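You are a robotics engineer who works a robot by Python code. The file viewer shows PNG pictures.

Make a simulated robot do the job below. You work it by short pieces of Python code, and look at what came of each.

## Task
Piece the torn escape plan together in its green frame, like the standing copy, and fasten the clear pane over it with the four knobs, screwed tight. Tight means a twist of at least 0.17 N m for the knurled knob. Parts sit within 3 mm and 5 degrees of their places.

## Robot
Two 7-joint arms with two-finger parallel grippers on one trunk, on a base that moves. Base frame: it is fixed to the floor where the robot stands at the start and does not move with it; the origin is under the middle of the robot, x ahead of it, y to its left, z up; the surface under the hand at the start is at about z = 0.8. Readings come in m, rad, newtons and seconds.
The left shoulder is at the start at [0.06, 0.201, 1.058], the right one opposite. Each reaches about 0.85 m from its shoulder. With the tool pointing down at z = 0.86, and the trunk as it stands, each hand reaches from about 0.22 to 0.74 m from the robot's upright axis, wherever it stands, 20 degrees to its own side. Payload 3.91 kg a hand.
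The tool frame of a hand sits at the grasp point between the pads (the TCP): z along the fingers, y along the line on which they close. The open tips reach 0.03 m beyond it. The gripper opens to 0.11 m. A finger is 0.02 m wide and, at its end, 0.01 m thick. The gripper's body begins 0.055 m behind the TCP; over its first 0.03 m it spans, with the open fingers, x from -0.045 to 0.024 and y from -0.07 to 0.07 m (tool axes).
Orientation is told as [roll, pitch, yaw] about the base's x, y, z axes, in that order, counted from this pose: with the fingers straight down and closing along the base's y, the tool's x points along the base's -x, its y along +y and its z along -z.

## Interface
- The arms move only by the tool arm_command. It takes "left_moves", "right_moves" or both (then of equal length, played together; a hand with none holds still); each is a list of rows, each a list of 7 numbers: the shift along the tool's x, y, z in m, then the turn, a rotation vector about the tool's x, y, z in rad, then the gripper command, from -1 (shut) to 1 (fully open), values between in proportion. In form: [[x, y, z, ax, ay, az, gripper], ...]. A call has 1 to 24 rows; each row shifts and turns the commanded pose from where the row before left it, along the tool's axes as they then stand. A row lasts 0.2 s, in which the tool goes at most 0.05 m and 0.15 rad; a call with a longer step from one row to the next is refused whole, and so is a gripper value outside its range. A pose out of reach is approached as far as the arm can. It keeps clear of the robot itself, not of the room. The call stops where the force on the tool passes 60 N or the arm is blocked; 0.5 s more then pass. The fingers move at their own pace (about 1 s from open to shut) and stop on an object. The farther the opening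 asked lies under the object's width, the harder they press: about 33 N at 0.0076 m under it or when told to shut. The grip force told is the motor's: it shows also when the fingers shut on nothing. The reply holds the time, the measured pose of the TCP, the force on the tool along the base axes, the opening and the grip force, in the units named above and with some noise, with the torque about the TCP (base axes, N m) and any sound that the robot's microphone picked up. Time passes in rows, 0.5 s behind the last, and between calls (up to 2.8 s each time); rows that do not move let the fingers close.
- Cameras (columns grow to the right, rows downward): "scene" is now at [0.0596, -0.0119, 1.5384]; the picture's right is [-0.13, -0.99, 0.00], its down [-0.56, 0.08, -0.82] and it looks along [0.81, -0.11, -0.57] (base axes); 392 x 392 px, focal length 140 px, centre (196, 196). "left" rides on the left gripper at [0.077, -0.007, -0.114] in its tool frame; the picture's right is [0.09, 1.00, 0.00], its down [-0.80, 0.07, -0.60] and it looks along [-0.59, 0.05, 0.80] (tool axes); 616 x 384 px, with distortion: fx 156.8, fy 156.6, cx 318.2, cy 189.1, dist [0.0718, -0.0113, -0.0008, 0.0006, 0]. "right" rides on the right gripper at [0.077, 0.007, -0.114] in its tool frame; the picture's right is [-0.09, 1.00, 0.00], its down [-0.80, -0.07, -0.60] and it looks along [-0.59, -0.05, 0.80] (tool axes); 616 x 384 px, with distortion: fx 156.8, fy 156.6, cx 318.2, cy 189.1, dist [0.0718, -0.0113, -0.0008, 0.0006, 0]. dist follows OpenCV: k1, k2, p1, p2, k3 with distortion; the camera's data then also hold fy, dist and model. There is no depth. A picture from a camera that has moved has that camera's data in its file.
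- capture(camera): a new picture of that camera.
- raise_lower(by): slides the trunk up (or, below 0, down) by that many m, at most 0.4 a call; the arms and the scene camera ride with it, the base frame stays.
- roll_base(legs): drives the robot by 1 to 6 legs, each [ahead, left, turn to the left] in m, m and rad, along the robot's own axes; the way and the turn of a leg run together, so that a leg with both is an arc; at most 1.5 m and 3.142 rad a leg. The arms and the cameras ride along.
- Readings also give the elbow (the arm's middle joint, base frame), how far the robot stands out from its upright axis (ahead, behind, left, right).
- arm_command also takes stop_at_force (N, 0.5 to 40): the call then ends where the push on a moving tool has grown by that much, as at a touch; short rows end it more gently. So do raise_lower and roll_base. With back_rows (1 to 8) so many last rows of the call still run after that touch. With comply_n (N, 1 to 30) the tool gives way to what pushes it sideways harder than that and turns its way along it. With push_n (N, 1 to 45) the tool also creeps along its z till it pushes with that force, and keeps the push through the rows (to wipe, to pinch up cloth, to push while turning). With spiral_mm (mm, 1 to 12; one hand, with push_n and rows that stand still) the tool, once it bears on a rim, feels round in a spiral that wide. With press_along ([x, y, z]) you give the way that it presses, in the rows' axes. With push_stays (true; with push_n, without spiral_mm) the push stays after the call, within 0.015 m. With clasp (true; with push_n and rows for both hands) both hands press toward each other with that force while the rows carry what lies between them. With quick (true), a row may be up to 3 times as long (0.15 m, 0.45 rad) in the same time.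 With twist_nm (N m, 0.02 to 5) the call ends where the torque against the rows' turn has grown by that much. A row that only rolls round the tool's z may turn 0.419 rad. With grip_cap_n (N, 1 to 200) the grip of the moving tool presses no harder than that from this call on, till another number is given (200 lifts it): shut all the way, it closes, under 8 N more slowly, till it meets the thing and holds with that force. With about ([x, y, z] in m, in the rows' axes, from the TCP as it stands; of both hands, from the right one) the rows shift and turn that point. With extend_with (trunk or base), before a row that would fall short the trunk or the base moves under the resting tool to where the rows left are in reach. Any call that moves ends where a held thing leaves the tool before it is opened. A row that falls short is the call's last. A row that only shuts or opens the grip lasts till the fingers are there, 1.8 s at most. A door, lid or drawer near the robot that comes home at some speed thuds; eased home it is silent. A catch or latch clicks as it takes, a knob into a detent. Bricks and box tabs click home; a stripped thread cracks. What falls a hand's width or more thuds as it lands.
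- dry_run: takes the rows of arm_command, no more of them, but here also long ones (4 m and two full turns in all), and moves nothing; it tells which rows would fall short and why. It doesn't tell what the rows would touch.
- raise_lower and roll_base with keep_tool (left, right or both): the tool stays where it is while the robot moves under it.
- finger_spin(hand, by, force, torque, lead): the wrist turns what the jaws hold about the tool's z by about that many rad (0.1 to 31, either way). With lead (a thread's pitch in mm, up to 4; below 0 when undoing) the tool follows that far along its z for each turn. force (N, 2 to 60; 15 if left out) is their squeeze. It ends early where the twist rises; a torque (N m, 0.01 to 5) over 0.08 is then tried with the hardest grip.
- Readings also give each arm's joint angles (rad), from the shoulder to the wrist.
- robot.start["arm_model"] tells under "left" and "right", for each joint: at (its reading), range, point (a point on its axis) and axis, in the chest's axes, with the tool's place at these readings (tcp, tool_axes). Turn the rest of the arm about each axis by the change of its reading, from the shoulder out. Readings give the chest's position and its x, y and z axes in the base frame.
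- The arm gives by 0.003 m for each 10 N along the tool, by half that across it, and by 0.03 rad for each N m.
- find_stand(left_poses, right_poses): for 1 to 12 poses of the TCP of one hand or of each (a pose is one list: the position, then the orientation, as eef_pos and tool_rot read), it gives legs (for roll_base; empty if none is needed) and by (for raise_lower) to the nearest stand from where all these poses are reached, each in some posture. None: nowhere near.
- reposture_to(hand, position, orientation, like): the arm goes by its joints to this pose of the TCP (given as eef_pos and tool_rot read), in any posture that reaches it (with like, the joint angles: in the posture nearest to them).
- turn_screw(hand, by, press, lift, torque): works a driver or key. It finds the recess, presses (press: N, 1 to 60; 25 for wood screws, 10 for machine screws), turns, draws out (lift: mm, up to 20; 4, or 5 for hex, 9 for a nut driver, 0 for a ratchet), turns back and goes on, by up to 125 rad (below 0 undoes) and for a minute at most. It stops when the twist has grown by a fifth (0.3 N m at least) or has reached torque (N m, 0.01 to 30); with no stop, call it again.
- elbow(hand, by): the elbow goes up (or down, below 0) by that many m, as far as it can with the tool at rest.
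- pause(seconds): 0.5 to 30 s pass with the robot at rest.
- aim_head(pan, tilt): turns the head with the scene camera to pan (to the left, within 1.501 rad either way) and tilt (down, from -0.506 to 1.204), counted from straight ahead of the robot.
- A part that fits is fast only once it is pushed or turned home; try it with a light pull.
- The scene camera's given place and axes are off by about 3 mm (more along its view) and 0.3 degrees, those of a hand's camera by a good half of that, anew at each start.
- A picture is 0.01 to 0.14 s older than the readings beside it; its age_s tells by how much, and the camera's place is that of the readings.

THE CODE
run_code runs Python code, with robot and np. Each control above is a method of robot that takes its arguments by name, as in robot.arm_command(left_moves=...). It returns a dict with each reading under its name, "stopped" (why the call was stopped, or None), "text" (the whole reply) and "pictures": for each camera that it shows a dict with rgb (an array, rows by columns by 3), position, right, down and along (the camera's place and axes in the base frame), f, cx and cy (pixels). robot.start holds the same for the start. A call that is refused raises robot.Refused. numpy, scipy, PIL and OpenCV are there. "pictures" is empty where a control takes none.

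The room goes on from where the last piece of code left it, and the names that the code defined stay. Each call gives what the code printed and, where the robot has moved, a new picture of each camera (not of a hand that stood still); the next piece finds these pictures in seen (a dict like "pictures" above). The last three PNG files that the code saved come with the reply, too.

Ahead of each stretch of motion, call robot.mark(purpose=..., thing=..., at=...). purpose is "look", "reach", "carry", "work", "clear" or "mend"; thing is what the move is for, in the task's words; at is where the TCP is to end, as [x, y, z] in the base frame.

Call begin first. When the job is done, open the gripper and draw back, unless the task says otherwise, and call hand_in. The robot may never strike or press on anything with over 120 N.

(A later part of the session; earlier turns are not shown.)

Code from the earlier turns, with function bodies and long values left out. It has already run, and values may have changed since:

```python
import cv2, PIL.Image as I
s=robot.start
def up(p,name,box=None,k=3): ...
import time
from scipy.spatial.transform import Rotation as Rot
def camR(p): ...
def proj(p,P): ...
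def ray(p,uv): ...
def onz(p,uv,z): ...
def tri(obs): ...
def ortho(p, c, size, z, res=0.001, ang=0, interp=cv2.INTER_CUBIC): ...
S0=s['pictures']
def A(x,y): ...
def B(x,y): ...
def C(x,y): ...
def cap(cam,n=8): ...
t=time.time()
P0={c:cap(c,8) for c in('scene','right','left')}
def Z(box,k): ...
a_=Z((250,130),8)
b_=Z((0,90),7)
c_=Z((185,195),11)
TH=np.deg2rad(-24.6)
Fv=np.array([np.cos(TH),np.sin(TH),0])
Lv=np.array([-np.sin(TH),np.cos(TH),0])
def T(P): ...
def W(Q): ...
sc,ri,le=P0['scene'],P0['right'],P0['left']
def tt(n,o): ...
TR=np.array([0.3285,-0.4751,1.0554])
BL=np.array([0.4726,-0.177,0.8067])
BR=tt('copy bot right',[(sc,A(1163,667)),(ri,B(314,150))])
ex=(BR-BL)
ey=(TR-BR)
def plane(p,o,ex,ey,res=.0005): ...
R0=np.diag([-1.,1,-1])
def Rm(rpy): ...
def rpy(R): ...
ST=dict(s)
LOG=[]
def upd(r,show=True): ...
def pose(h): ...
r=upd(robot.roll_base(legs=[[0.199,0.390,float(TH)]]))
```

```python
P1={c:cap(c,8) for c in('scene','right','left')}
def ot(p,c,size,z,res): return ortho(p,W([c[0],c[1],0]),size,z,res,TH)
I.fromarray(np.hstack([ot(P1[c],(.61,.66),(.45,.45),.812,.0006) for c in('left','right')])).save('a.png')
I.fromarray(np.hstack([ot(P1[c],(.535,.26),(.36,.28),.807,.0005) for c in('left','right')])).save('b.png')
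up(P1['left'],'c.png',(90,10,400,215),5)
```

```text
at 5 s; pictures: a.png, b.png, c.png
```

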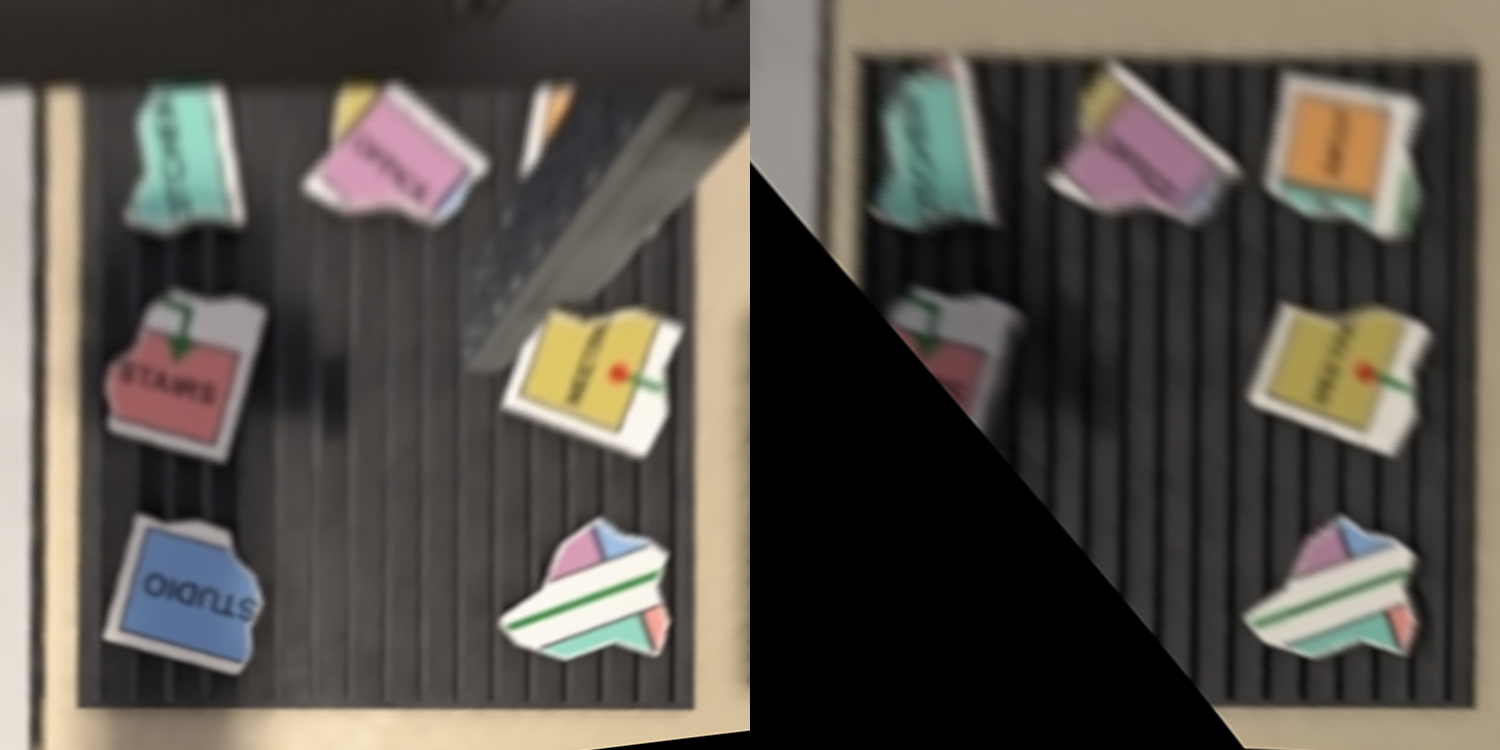

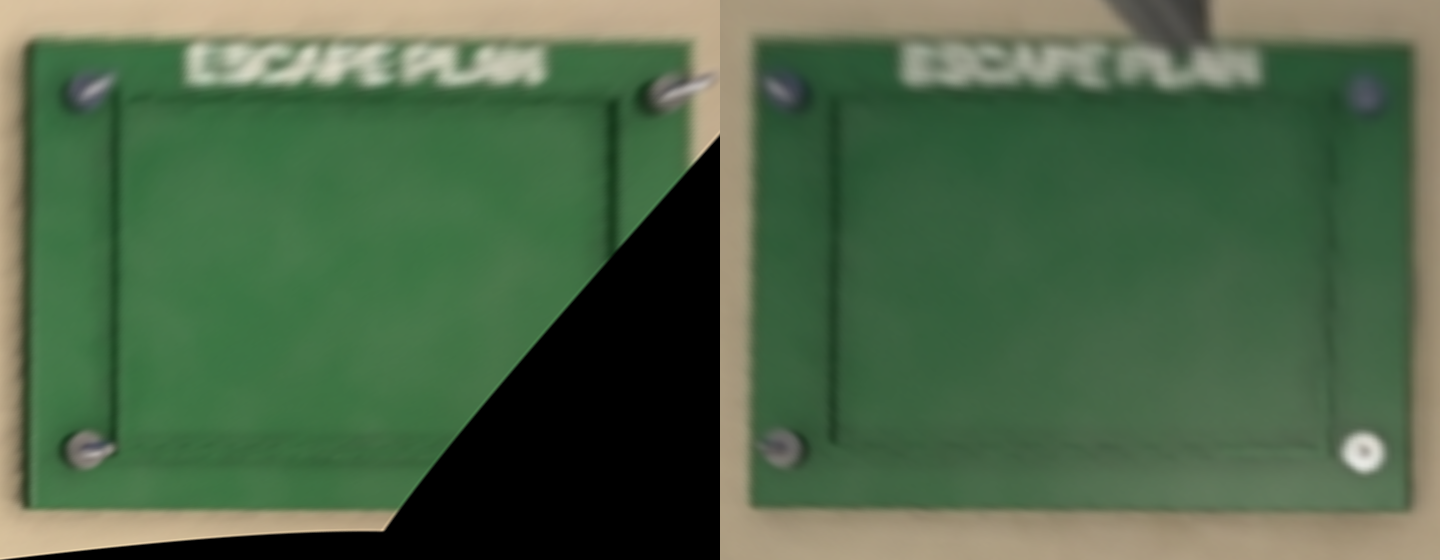

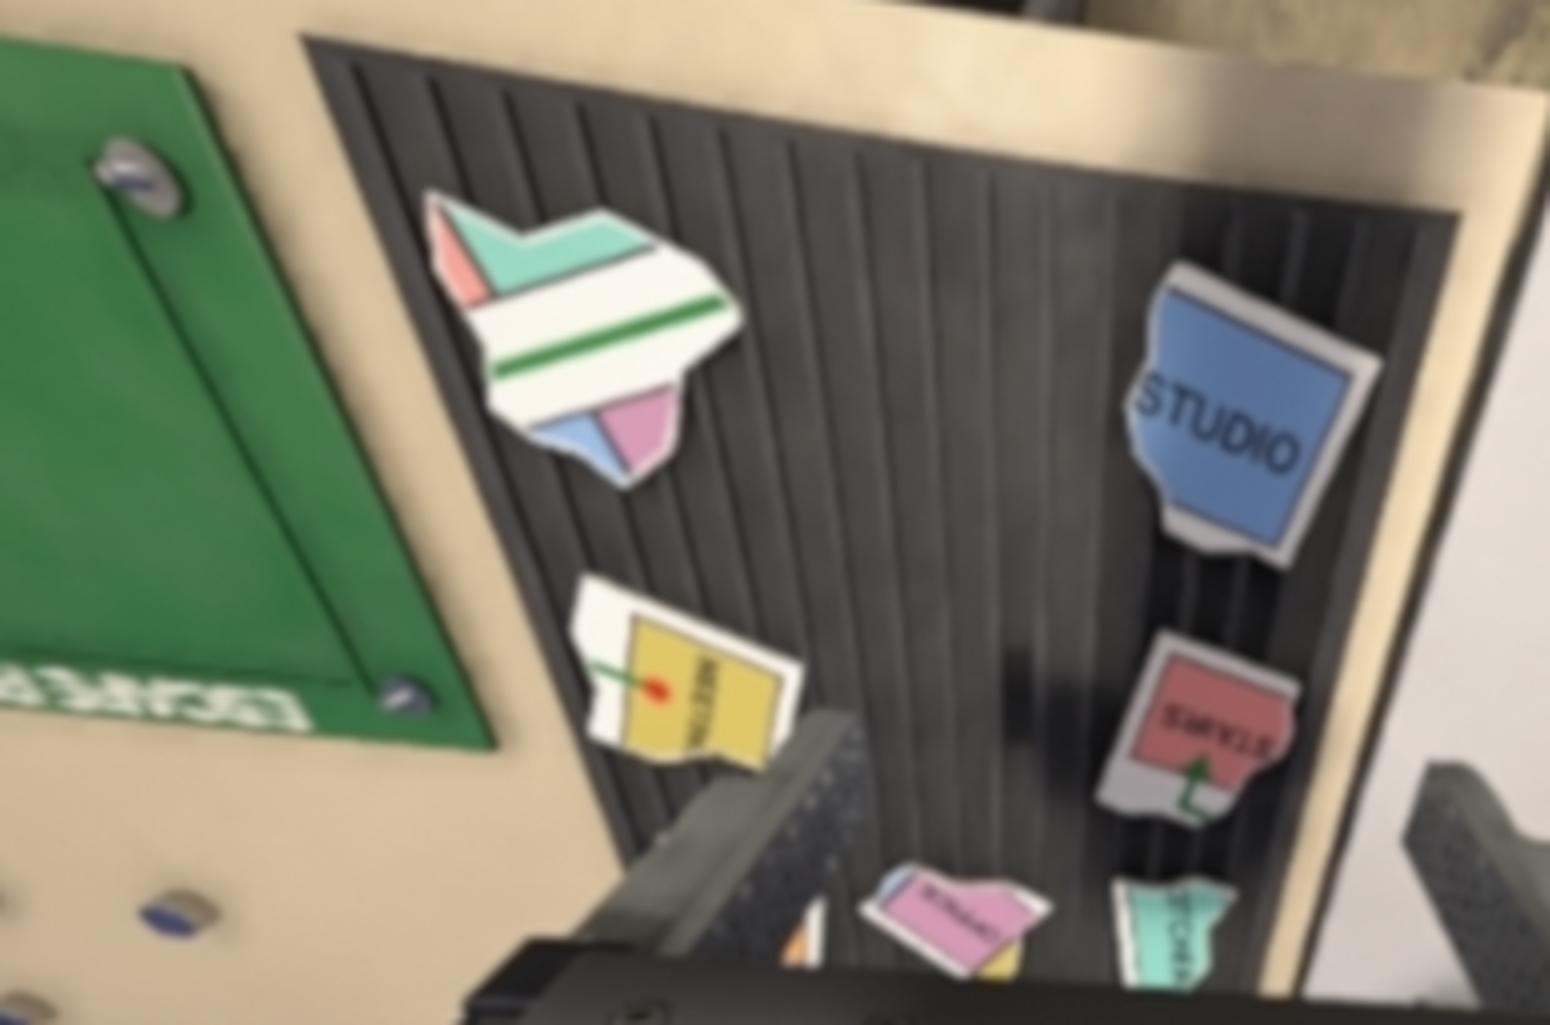

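```python
names=['centre','yellow','orange','purple','teal','red','blue']
def px2T(x,y,c=(.61,.66),n=750,res=.0006): return np.array([c[0]-(y-n/2)*res,c[1]-(x-n/2)*res])
cen=dict(zip(names,[px2T(*q) for q in[(592,595),(595,375),(595,150),(400,160),(185,150),(185,370),(185,595)]]))
def shift(a,b):
    a=cv2.GaussianBlur(a.max(2).astype(np.float32),(0,0),2);b=cv2.GaussianBlur(b.max(2).astype(np.float32),(0,0),2)
    M=np.eye(2,3,dtype=np.float32)
    cc,M=cv2.findTransformECC(a,b,M,cv2.MOTION_TRANSLATION,(3,100,1e-5))
    return M[:,2],cc
for n in['centre','yellow']:
    for z in(.804,.808,.812):
        ims=[ot(p,cen[n],(.11,.11),z,.0005) for p in(P1['left'],P1['right'],P0['right'],P1['scene'])]
        print(n,z,[np.round(shift(ims[0],b)[0]*.5,1) for b in ims[1:]])
for z in(.798,.801,.804):
    ims=[ot(p,(.41,.47),(.04,.04),z,.0005) for p in(P1['left'],P1['right'],P0['right'],P1['scene'],P0['left'])]
    print('mat corner',z,[np.round(shift(ims[0],b)[0]*.5,1) for b in ims[1:]])
up(P1['left'],'a.png',(140,10,260,120),11)
```

```text
centre 0.804 [array([-15.6,  -1.1], dtype=float32), array([-25.6,   1.4], dtype=float32), array([-10. ,  -4.8], dtype=float32)]
centre 0.808 [array([-9.1, -1.2], dtype=float32), array([-15.6,   1.2], dtype=float32), array([-7.1, -3.5], dtype=float32)]
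centre 0.812 [array([-2.6, -1.2], dtype=float32), array([-5.7,  1. ], dtype=float32), array([-4.1, -2.2], dtype=float32)]
yellow 0.804 [array([-14.3,  -0.5], dtype=float32), array([-23.5,   1.5], dtype=float32), array([-9.8, -3.5], dtype=float32)]
yellow 0.808 [array([-7.8, -0.7], dtype=float32), array([-13.7,   1.3], dtype=float32), array([-6.9, -2.8], dtype=float32)]
yellow 0.812 [array([-1.4, -1. ], dtype=float32), array([-3.8,  1.1], dtype=float32), array([-3.9, -2.1], dtype=float32)]
mat corner 0.798 [array([-3.7, -1.4], dtype=float32), array([-7.3,  0.6], dtype=float32), array([-5.7, -2.7], dtype=float32), array([-4.1, -1.7], dtype=float32)]
mat corner 0.801 [array([ 1.1, -1.3], dtype=float32), array([-0.1,  0.6], dtype=float32), array([-3.3, -1.4], dtype=float32), array([-1.5,  0.5], dtype=float32)]
mat corner 0.804 [array([ 6.1, -1.1], dtype=float32), array([7.1, 0.5], dtype=float32), array([-0.8, -0.1], dtype=float32), array([0.8, 2.5], dtype=float32)]
at 5 s; pictures: a.png
```

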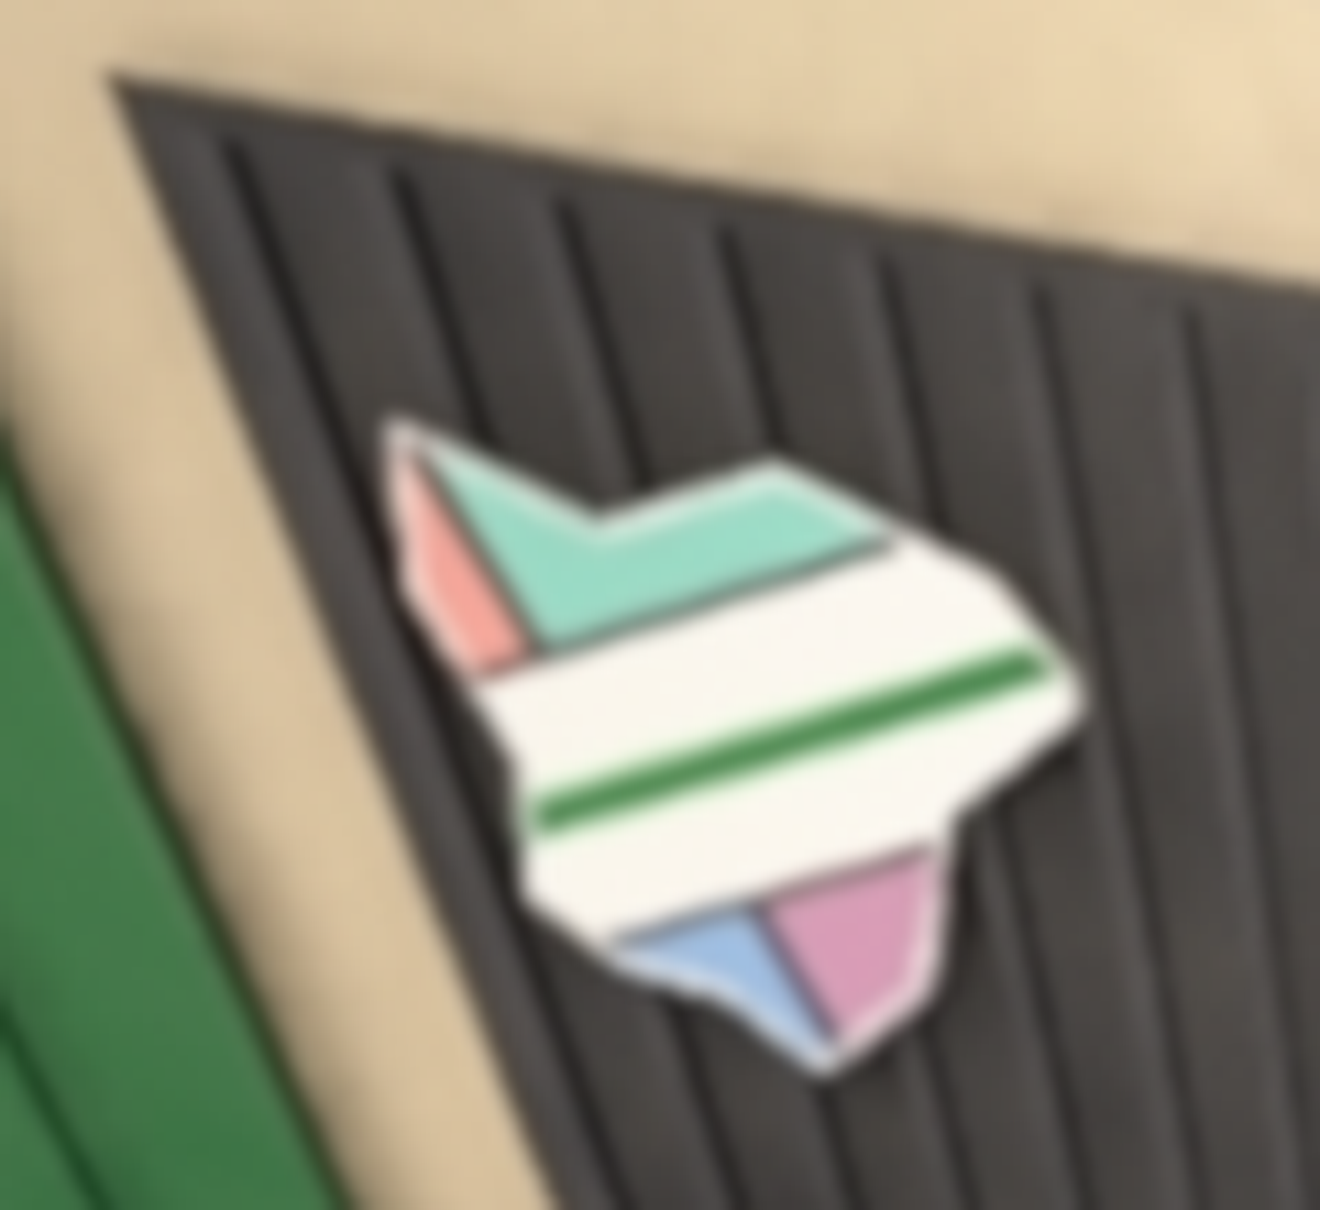

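```python
from PIL import ImageDraw
ang0=dict(centre=19.5,yellow=70,orange=81,purple=-41,teal=98,red=-16,blue=164)
def otr(p,c,size,z,res,a): return ortho(p,W([c[0],c[1],0]),size,z,res,TH+np.deg2rad(a))
def grid(im,res,step=.01):
    im=I.fromarray(im).convert('RGBA');ov=I.new('RGBA',im.size);d=ImageDraw.Draw(ov);w,h=im.size;k=step/res
    for i in range(-40,41):
        al=130 if i==0 else 45
        d.line([(w/2+i*k,0),(w/2+i*k,h)],fill=(0,255,255,al));d.line([(0,h/2+i*k),(w,h/2+i*k)],fill=(0,255,255,al))
    return np.array(I.alpha_composite(im,ov).convert('RGB'))
ZS=.8135
def tile(n,c): return grid(otr(P1[c],cen[n],(.13,.13),ZS,.00025,ang0[n]),.00025)
I.fromarray(np.vstack([np.hstack([tile(n,'left') for n in('yellow','purple','blue')]),np.hstack([tile('centre','left'),tile('teal','left'),tile('red','left')])])).save('a.png')
I.fromarray(np.vstack([np.hstack([tile(n,'right') for n in('yellow','purple','centre')]),np.hstack([tile('orange','right'),tile('teal','right'),tile('red','right')])])).save('b.png')
```

```text
at 5 s; pictures: a.png, b.png
```

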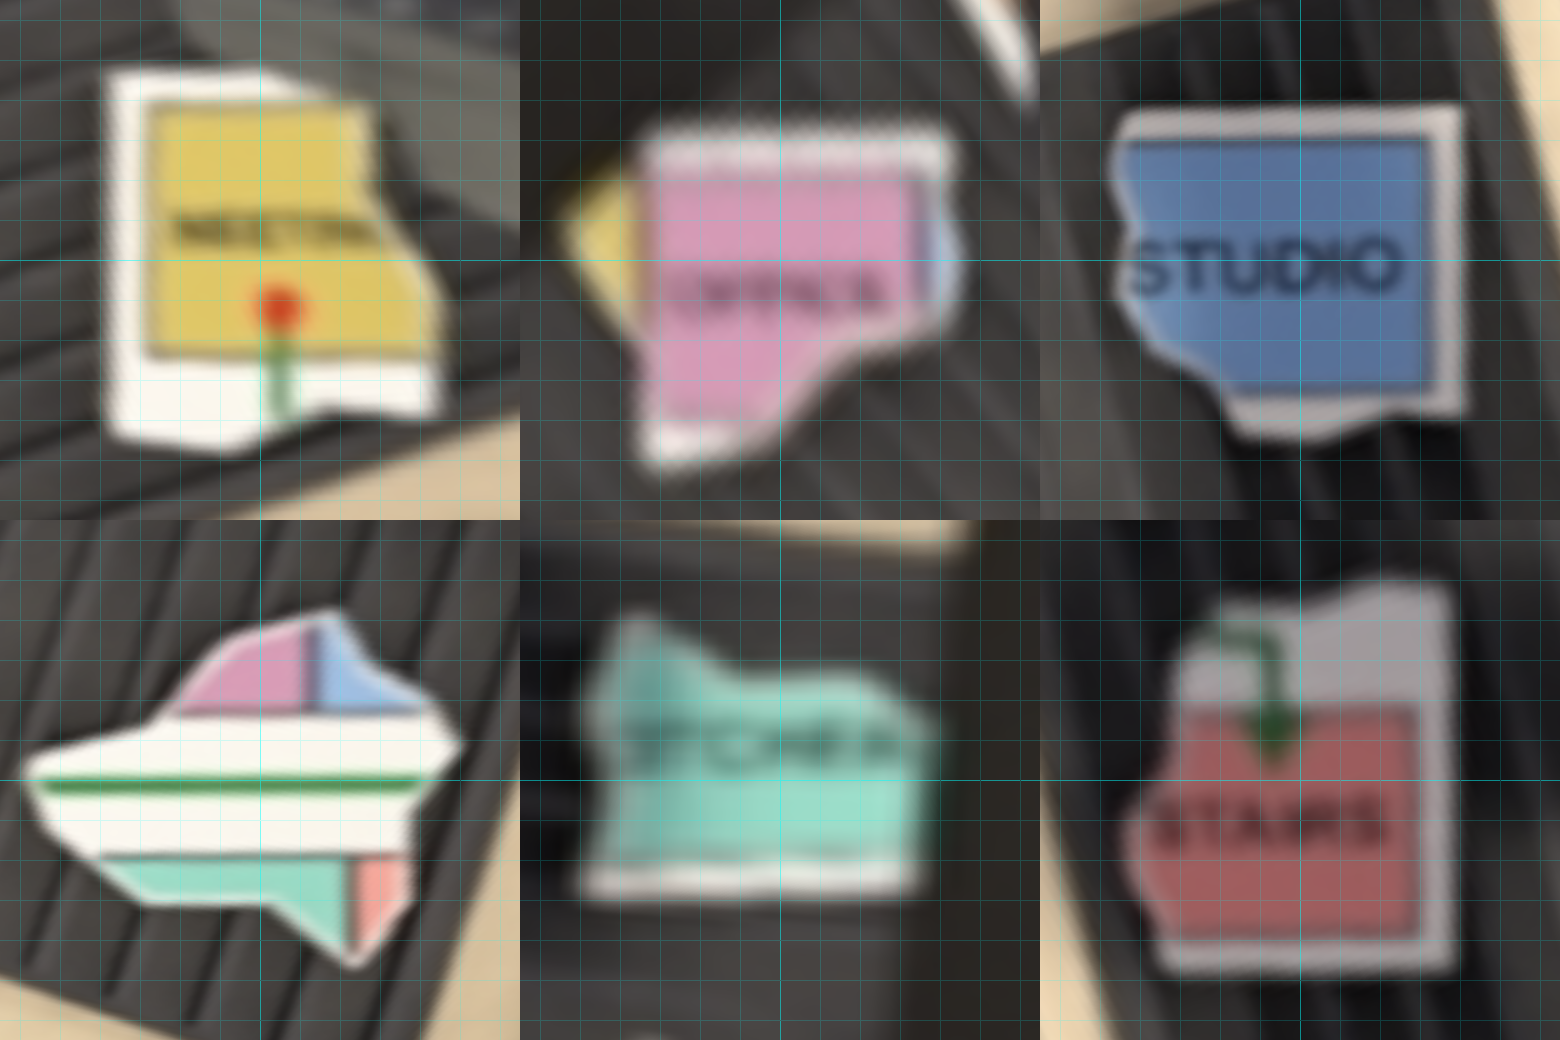

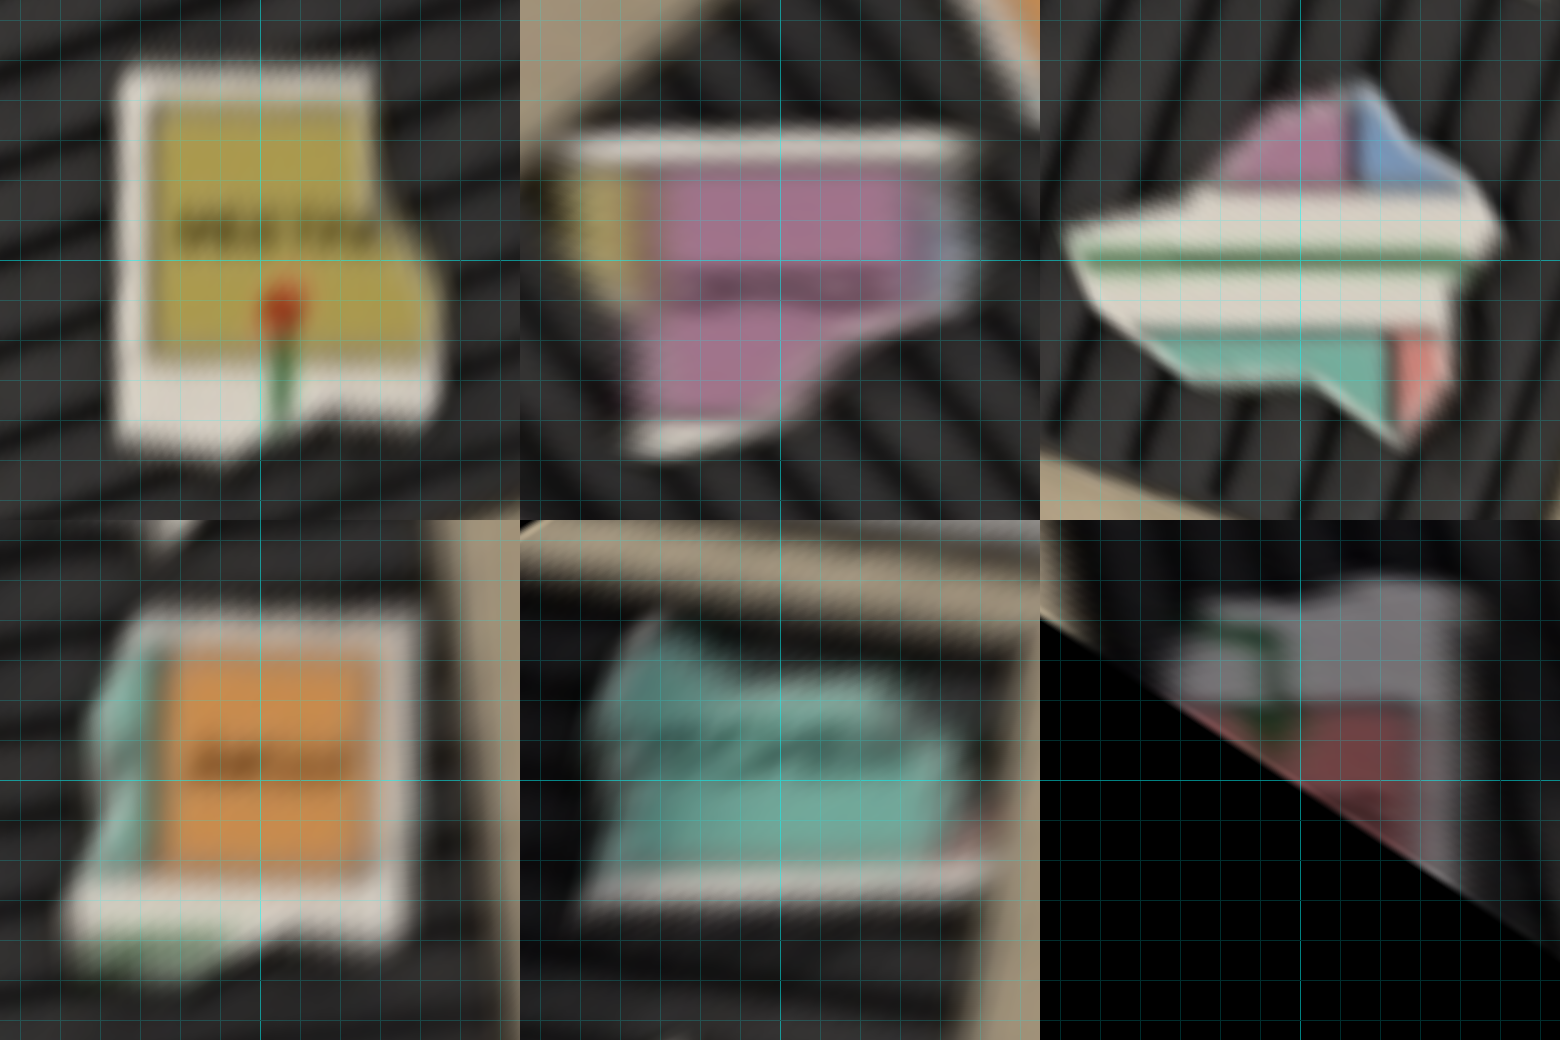

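```python
ang0['orange']=-100
for i in range(5):
    p=robot.capture(camera='left')['pictures']['left'];print(p['position'],p['right'],p['along'],p['age_s'])
pp,RR=pose('left');print(RR.T@(P1['left']['position']-pp),camR(P1['left'])@RR)
print(Rm(s['left_tool_rot']).T@(P0['left']['position']-s['left_eef_pos']),camR(P0['left'])@Rm(s['left_tool_rot']))
print(Rm(s['left_tool_rot']).T@(S0['left']['position']-s['left_eef_pos']),camR(S0['left'])@Rm(s['left_tool_rot']))
up(P1['right'],'a.png',(80,75,335,180),6)
up(P1['right'],'b.png',(330,25,520,170),7)
up(P1['scene'],'c.png',(195,205,355,285),9)
```

```text
[0.7067 0.4809 1.1808] [0.3303 0.9439 0.0007] [ 0.559  -0.195  -0.8059] 0.035
[0.7067 0.4809 1.1808] [0.3303 0.9439 0.0007] [ 0.559  -0.195  -0.8059] 0.035
[0.7067 0.4809 1.1808] [0.3303 0.9439 0.0007] [ 0.559  -0.195  -0.8059] 0.035
[0.7067 0.4809 1.1808] [0.3303 0.9439 0.0007] [ 0.559  -0.195  -0.8059] 0.035
[0.7067 0.4809 1.1808] [0.3303 0.9439 0.0007] [ 0.559  -0.195  -0.8059] 0.035
[ 0.0763 -0.0068 -0.1156] [[ 0.0893  0.996   0.0006]
 [-0.801   0.0721 -0.5943]
 [-0.592   0.0526  0.8042]]
[ 0.078  -0.0077 -0.1139] [[ 0.0887  0.9961  0.0014]
 [-0.801   0.0721 -0.5943]
 [-0.5921  0.0517  0.8043]]
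[ 0.078  -0.0077 -0.1139] [[ 0.0887  0.9961  0.0014]
 [-0.801   0.0721 -0.5943]
 [-0.5921  0.0517  0.8043]]
at 5 s; pictures: a.png, b.png, c.png
```

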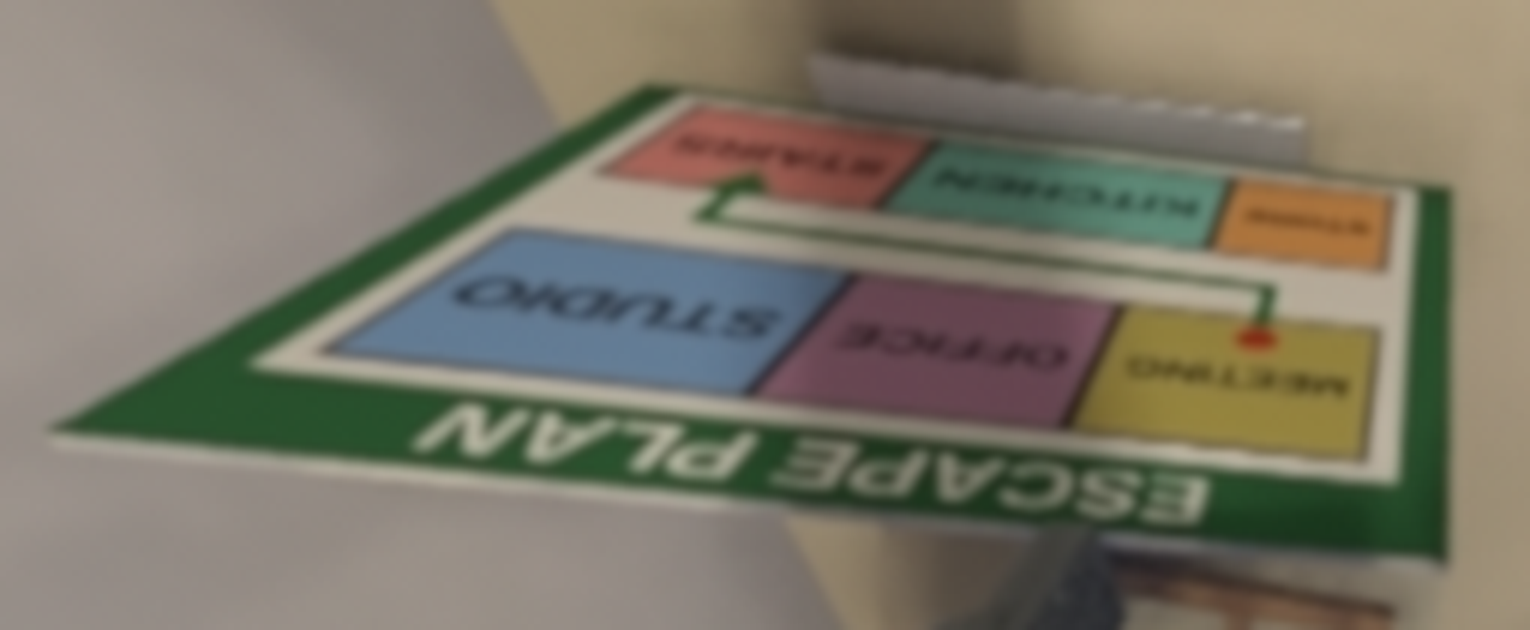

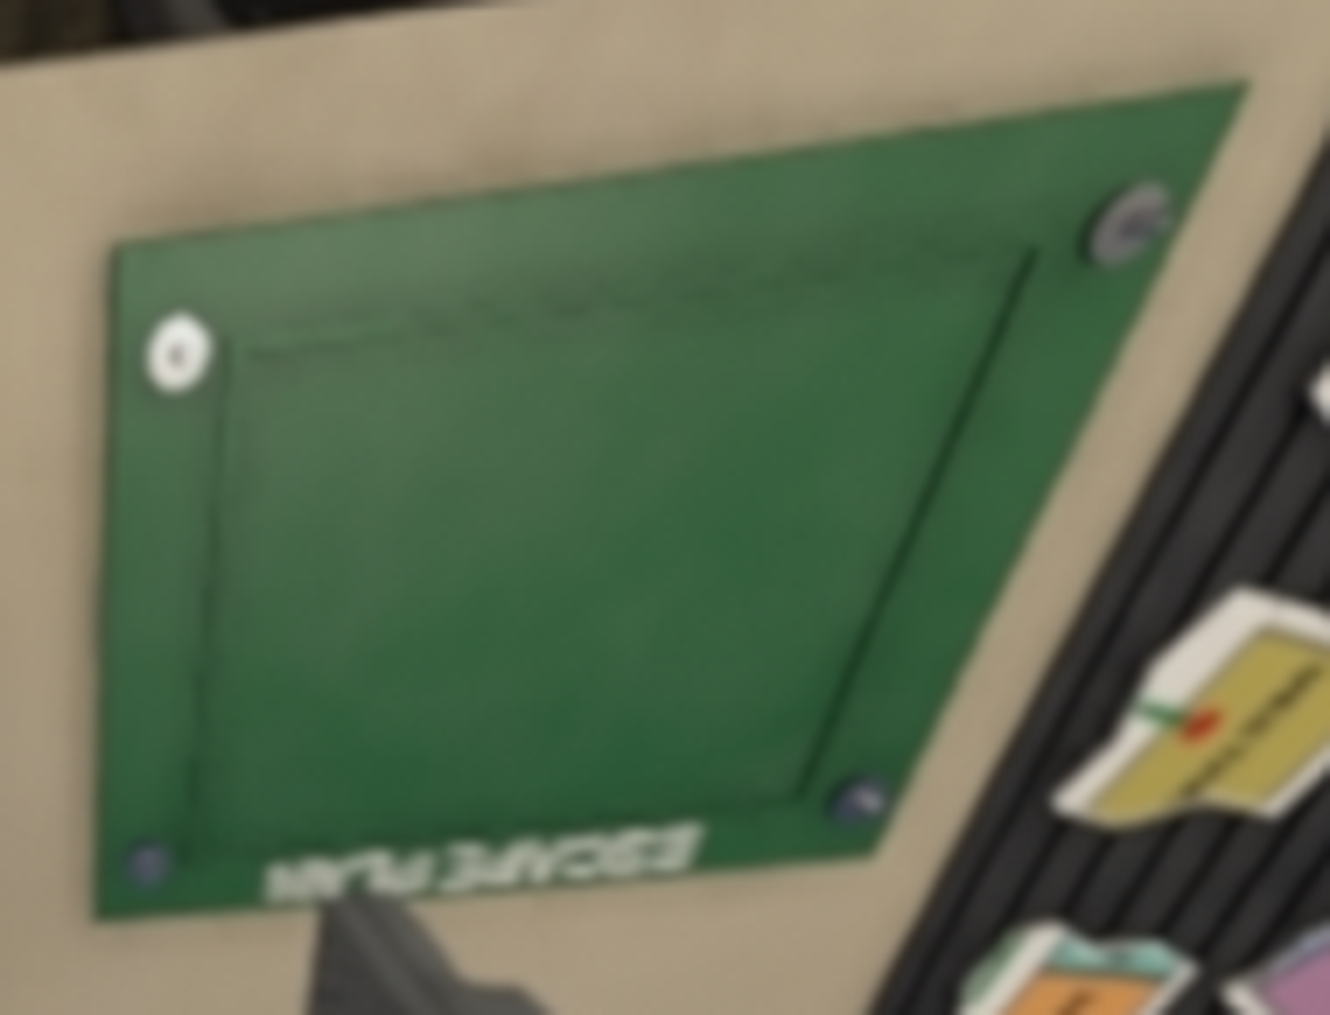

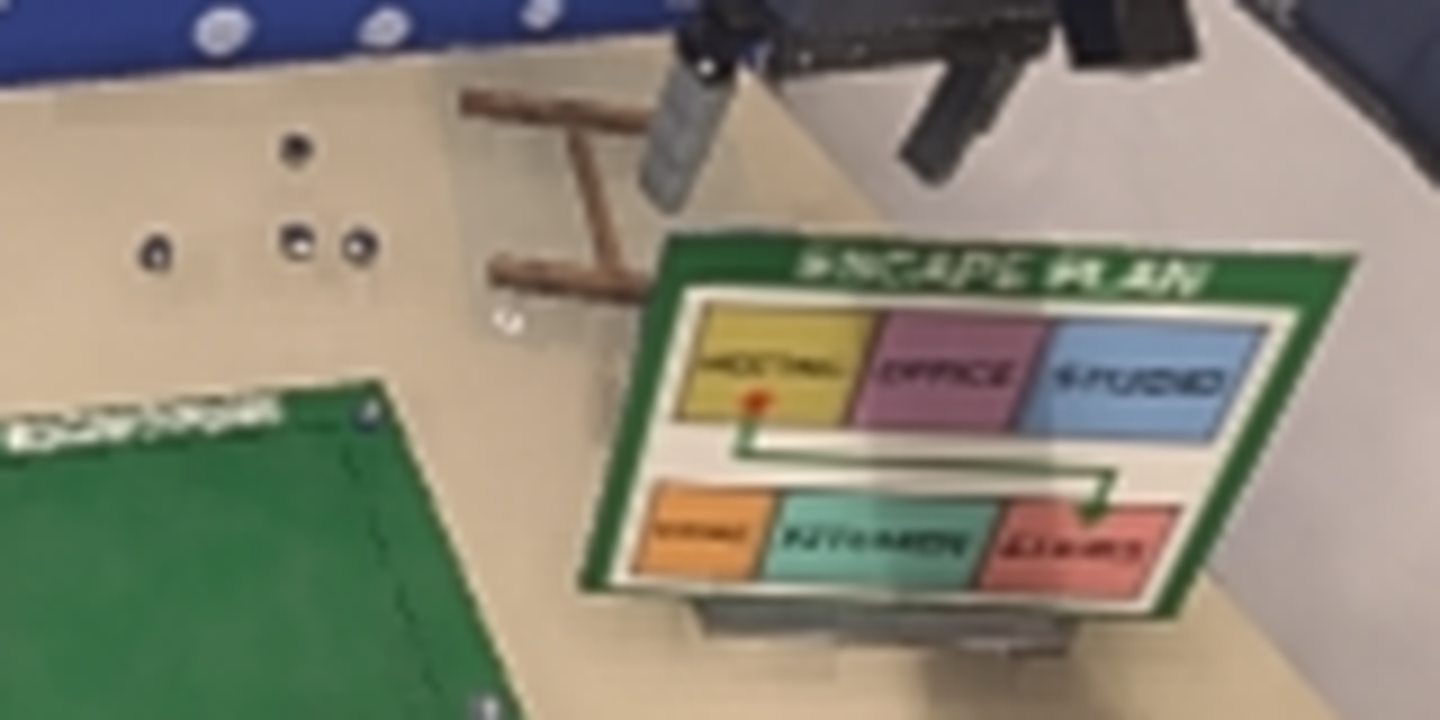

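```python
from scipy.optimize import least_squares
from scipy import ndimage as ndi
z_=Z((80,75),6)
uv=np.array([z_(1398,484),z_(250,366),z_(684,95),z_(1420,187)]) # TL TR BR BL
p=P1['right']
def und(p,uv): d=ray(p,uv)@camR(p).T; return d[...,:2]/d[...,2:]
H=cv2.getPerspectiveTransform(np.float32([[-120,85],[120,85],[120,-85],[-120,-85]]),und(p,uv).astype(np.float32))
X,Y=np.meshgrid(np.arange(-130,130,.2),-np.arange(-100,100,.2))
q=np.stack([X,Y,np.ones_like(X)],-1)@H.T;q=q/q[...,2:]
m=proj(p,p['position']+q@camR(p)).astype(np.float32)
copy_im=cv2.remap(p['rgb'],m[...,0],m[...,1],cv2.INTER_CUBIC)
I.fromarray(grid(copy_im,.0002)).save('a.png')
AM=s['arm_model']
def fk(h,q,full=False):
    m=AM[h];Rr=np.eye(3);t=np.zeros(3);pts=[];ax=[]
    for i in range(7):
        a=np.array(m['axis'][i]);a=a/np.linalg.norm(a);pt=np.array(m['point'][i])
        pts.append(Rr@pt+t);ax.append(Rr@a)
        Ri=Rot.from_rotvec(a*(q[i]-m['at'][i])).as_matrix()
        t=t+Rr@(pt-Ri@pt);Rr=Rr@Ri
    P=Rr@np.array(m['tcp'])+t;Rt=Rr@np.array(m['tool_axes']).T
    return (P,Rt,np.array(pts),np.array(ax)) if full else (P,Rt)
def chest(): return np.array(ST['chest position']),np.array(ST['chest axes']).T
def ik(h,P,R,q0=None,ch=None):
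    c,Rc=ch or chest();P=Rc.T@(P-c);R=Rc.T@R
    q=np.array(ST[h+'_joint angles'] if q0 is None else q0,float);rg=np.array(AM[h]['range'])
    for it in range(100):
        p,r,pts,ax=fk(h,q,True)
        e=np.r_[P-p,.3*Rot.from_matrix(R@r.T).as_rotvec()]
        if np.linalg.norm(e)<1e-5:break
        J=np.vstack([np.cross(ax,p-pts).T,.3*ax.T])
        dq=J.T@np.linalg.solve(J@J.T+1e-4*np.eye(6),e);dq*=min(1,.2/np.abs(dq).max())
        q=np.clip(q+dq,rg[:,0]+.03,rg[:,1]-.03)
    return q,np.linalg.norm(e),pts@Rc.T+c
def Ry(deg): return Rm([0,0,TH+np.deg2rad(deg)])
def yawT(R): return np.rad2deg(np.arctan2(R[:,1]@(-Fv),R[:,1]@Lv))
for n in names:
    print(n,cen[n],ik('left',W([*cen[n],.841]),Ry(0))[:2])
for Q in([.58,.18],[.49,.18],[.49,.34],[.58,.34]): print(Q,ik('left',W([*Q,.84]),Ry(0))[:2])
```

```text
centre [0.478  0.5298] (array([-0.304 ,  0.7212, -0.044 ,  2.115 , -0.6823,  0.5015,  0.8997]), np.float64(7.88162939004804e-08))
yellow [0.61  0.528] (array([-0.1885,  0.9013,  0.0071,  1.6211, -0.5198,  0.7594,  0.5949]), np.float64(3.5794432407850905e-07))
orange [0.745 0.528] (array([-0.1345,  1.2023,  0.0348,  0.931 , -0.4274,  1.1016,  0.3574]), np.float64(3.176696888144121e-07))
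purple [0.739 0.645] (array([ 0.0393,  1.0918, -0.005 ,  1.0178, -0.4003,  1.0528,  0.1583]), np.float64(5.630646696293595e-07))
teal [0.745 0.774] (array([ 0.2337,  1.0997, -0.0344,  0.8438, -0.3418,  1.1326, -0.1159]), np.float64(8.463361089706365e-06))
red [0.613 0.774] (array([ 0.2584,  0.755 , -0.0886,  1.5409, -0.3931,  0.7739, -0.0507]), np.float64(2.5825584020360312e-06))
blue [0.478 0.774] (array([ 0.3005,  0.5058, -0.1747,  2.0358, -0.4929,  0.5031, -0.0292]), np.float64(8.626174845737398e-08))
[0.58, 0.18] (array([-0.7247,  1.4824,  0.1804,  0.7758, -0.4672,  1.1836,  1.0034]), np.float64(4.189355656006301e-07))
[0.49, 0.18] (array([-0.8062,  1.3368,  0.2004,  1.155 , -0.4994,  1.0013,  1.2224]), np.float64(1.2217307615769569e-06))
[0.49, 0.34] (array([-0.6064,  1.0234,  0.1113,  1.7166, -0.5752,  0.7184,  1.1676]), np.float64(1.0093952187813885e-07))
[0.58, 0.34] (array([-0.5061,  1.128 ,  0.1035,  1.4054, -0.5163,  0.8747,  0.9429]), np.float64(3.0670013334628223e-06))
at 5 s; pictures: a.png
```

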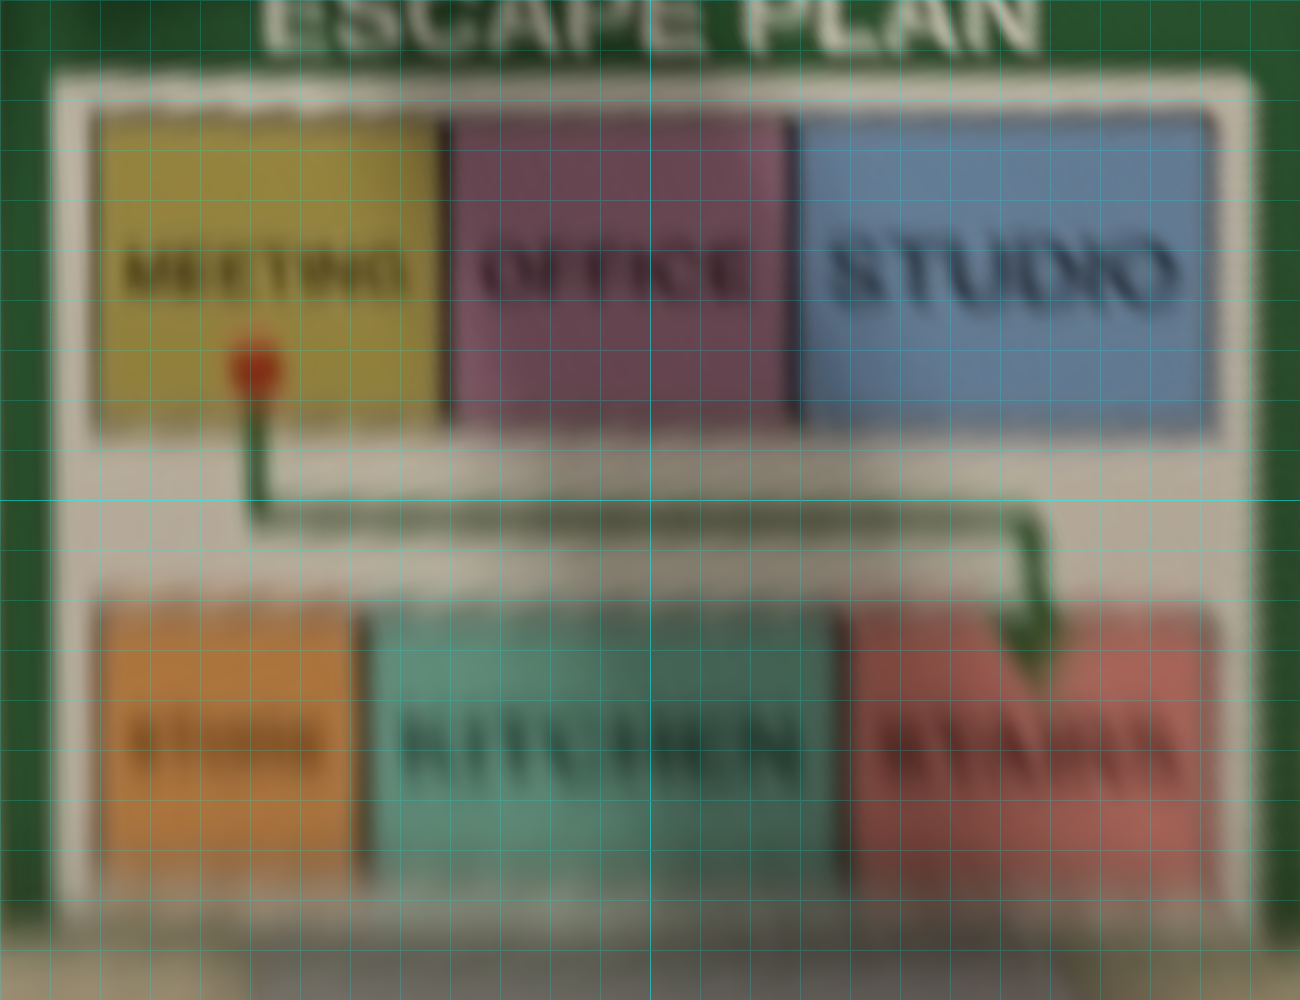

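```python
from scipy.spatial.transform import Slerp
def gw(w): return float(np.clip(w/.055-1,-1,1))
GR={'left':1.,'right':1.}
def rows_from(p,R,poses,gs):
    rows=[]
    for (p2,R2),g in zip(poses,gs):
        rows.append([*(R.T@(p2-p)),*Rot.from_matrix(R.T@R2).as_rotvec(),g]);p,R=p2,R2
    return [[float(x) for x in r] for r in rows]
def chaikin(P,n=3):
    P=np.array(P,float)
    for _ in range(n):
        if len(P)<3:break
        Q=[P[0]]
        for i in range(len(P)-1):
            if i>0:Q.append(.75*P[i]+.25*P[i+1])
            if i<len(P)-2:Q.append(.25*P[i]+.75*P[i+1])
        Q.append(P[-1]);P=np.array(Q)
    return P
def prof(n):
    v=np.ones(n)
    if n>=3:v[0]=.5;v[-1]=.4
    if n>=7:v[0]=.35;v[1]=.8;v[-1]=.3;v[-2]=.75
    return np.cumsum(v)/v.sum()
def plan(h,pts,R2=None,step=.04,rstep=.145,turn=None,n=None,start=None,r0=0.):
    p,R=start or pose(h);R2=R if R2 is None else R2
    C=chaikin([p]+list(pts));d=np.r_[0,np.cumsum(np.linalg.norm(np.diff(C,axis=0),axis=1))]
    tz=0 if turn is None else np.deg2rad(turn)
    rv=Rot.from_matrix(R2@(Rot.from_rotvec([0,0,tz]).as_matrix()@R).T).as_rotvec()
    for k in ([n] if n else range(1,100)):
        out=[]
        for u in prof(k):
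            w=max(0,(u-r0)/(1-r0))
            out.append((np.array([np.interp(u*d[-1],d,C[:,j]) for j in range(3)]),Rot.from_rotvec(rv*w).as_matrix()@Rot.from_rotvec([0,0,tz*w]).as_matrix()@R))
        rr=np.array(rows_from(p,R,out,[0]*k))
        if np.linalg.norm(rr[:,:3],axis=1).max()<=step and np.linalg.norm(rr[:,3:6],axis=1).max()<=rstep:break
    return p,R,out
def rep(h,r=None):
    p,R=pose(h)
    print(h,'t',ST['clock'],'T',T(p),'yaw %.2f'%yawT(R),'z-axis',T(R[:,2])[:2],'w',ST[h+'_grip_width'],'gf',ST[h+'_gripper_force'],'F',T(ST[h+'_contact_force']).round(1),'M',T(ST[h+'_wrist_torque']).round(2),'q',ST[h+'_joint angles'],'chest z',ST['chest position'][2],'stop',ST['stopped'])
    if r is not None:
        for k,v in r.items():
            if k not in s and k!='pictures':print('  ',k,v)
def go(h,pts,R2=None,g=None,step=.04,rstep=.145,turn=None,n=None,r0=0.,start=None,**kw):
    p,R,out=plan(h,pts,R2,step,rstep,turn,n,start,r0)
    if g is not None:GR[h]=g
    rows=rows_from(p,R,out,[GR[h]]*len(out))
    for i in range(0,len(rows),24):
        r=upd(robot.arm_command(**{h+'_moves':rows[i:i+24]},**kw),False)
        if r['stopped']:break
    rep(h,r);return r
def rot2(a): a=np.deg2rad(a);return np.array([[np.cos(a),-np.sin(a)],[np.sin(a),np.cos(a)]])
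def xy2T(c,a,xy):
    v=np.asarray(xy,float)@rot2(a).T/1000
    return np.stack([c[0]+v[...,1],c[1]-v[...,0]],-1)
gT=xy2T(cen['centre'],19.5,[5.6,-7.8]);print(gT)
robot.mark(purpose='reach',thing='middle scrap of the torn escape plan',at=W([*gT,.841]).tolist())
r=go('left',[W([*gT,.90])],Ry(-20),g=gw(.096))
PIC={}
PIC['c_hover']=cap('left',4)
def camtool(p,h='left'):
    pp,RR=pose(h);return RR.T@(p['position']-pp),camR(p)@RR
print(camtool(PIC['c_hover']),r['pictures']['left']['position'],PIC['c_hover']['position'])
up(PIC['c_hover'],'a.png',(200,40,420,220),7)
I.fromarray(grid(otr(PIC['c_hover'],cen['centre'],(.13,.13),ZS,.000125,19.5),.000125)).save('b.png')
```

```text
[0.4725 0.5219]
left t 7.5 T [0.4725 0.5205 0.9002] yaw -19.75 z-axis [-0.0001 -0.0032] w 0.0958 gf 0.1 F [ 0.4  0.8 -0.7] M [ 0.   -0.01 -0.01] q [-0.279, 0.55, 0.091, 2.115, -0.602, 0.696, 0.518] chest z 1.0576 stop None
   left joints allow a turn about the tool's z of [4.014, -4.014]
Traceback (most recent call last):
  File "code11", line 63, in <module>
    print(camtool(PIC['c_hover']),r['pictures']['left']['position'],PIC['c_hover']['position'])
                                  ~~~~~~~~~~~~~^^^^^^^^
KeyError: 'left'
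at 8 s; pictures: scene, left
```

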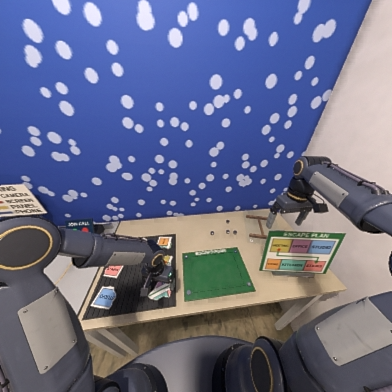

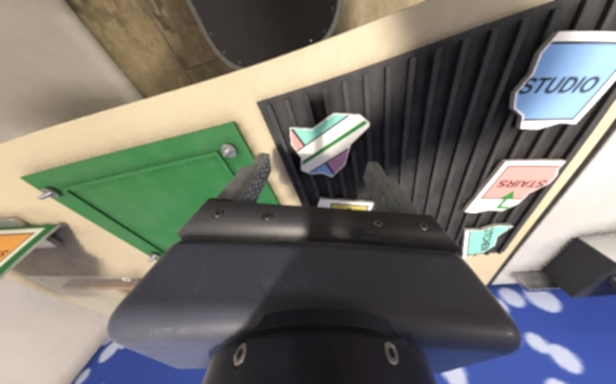

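```python
print(camtool(PIC['c_hover']),seen['left']['position'],PIC['c_hover']['position'])
PIC['c_hover']=cap('left',6)
print(camtool(PIC['c_hover']))
up(PIC['c_hover'],'a.png',(200,80,420,220),7)
I.fromarray(grid(otr(PIC['c_hover'],cen['centre'],(.13,.13),ZS,.000125,19.5),.000125)).save('b.png')
im=(255*(PIC['c_hover']['fl']/255)**.6).astype(np.uint8)
up(im,'c.png',(440,10,616,230),6)
```

```text
(array([ 0.0777, -0.0069, -0.1159]), array([[ 0.087 ,  0.9962,  0.    ],
       [-0.8005,  0.07  , -0.5952],
       [-0.5929,  0.0518,  0.8035]])) [0.5861 0.3263 1.016 ] [0.5861 0.3263 1.016 ]
(array([ 0.0777, -0.0069, -0.1159]), array([[ 0.087 ,  0.9962,  0.    ],
       [-0.8005,  0.07  , -0.5952],
       [-0.5929,  0.0518,  0.8035]]))
at 8 s; pictures: a.png, b.png, c.png
```

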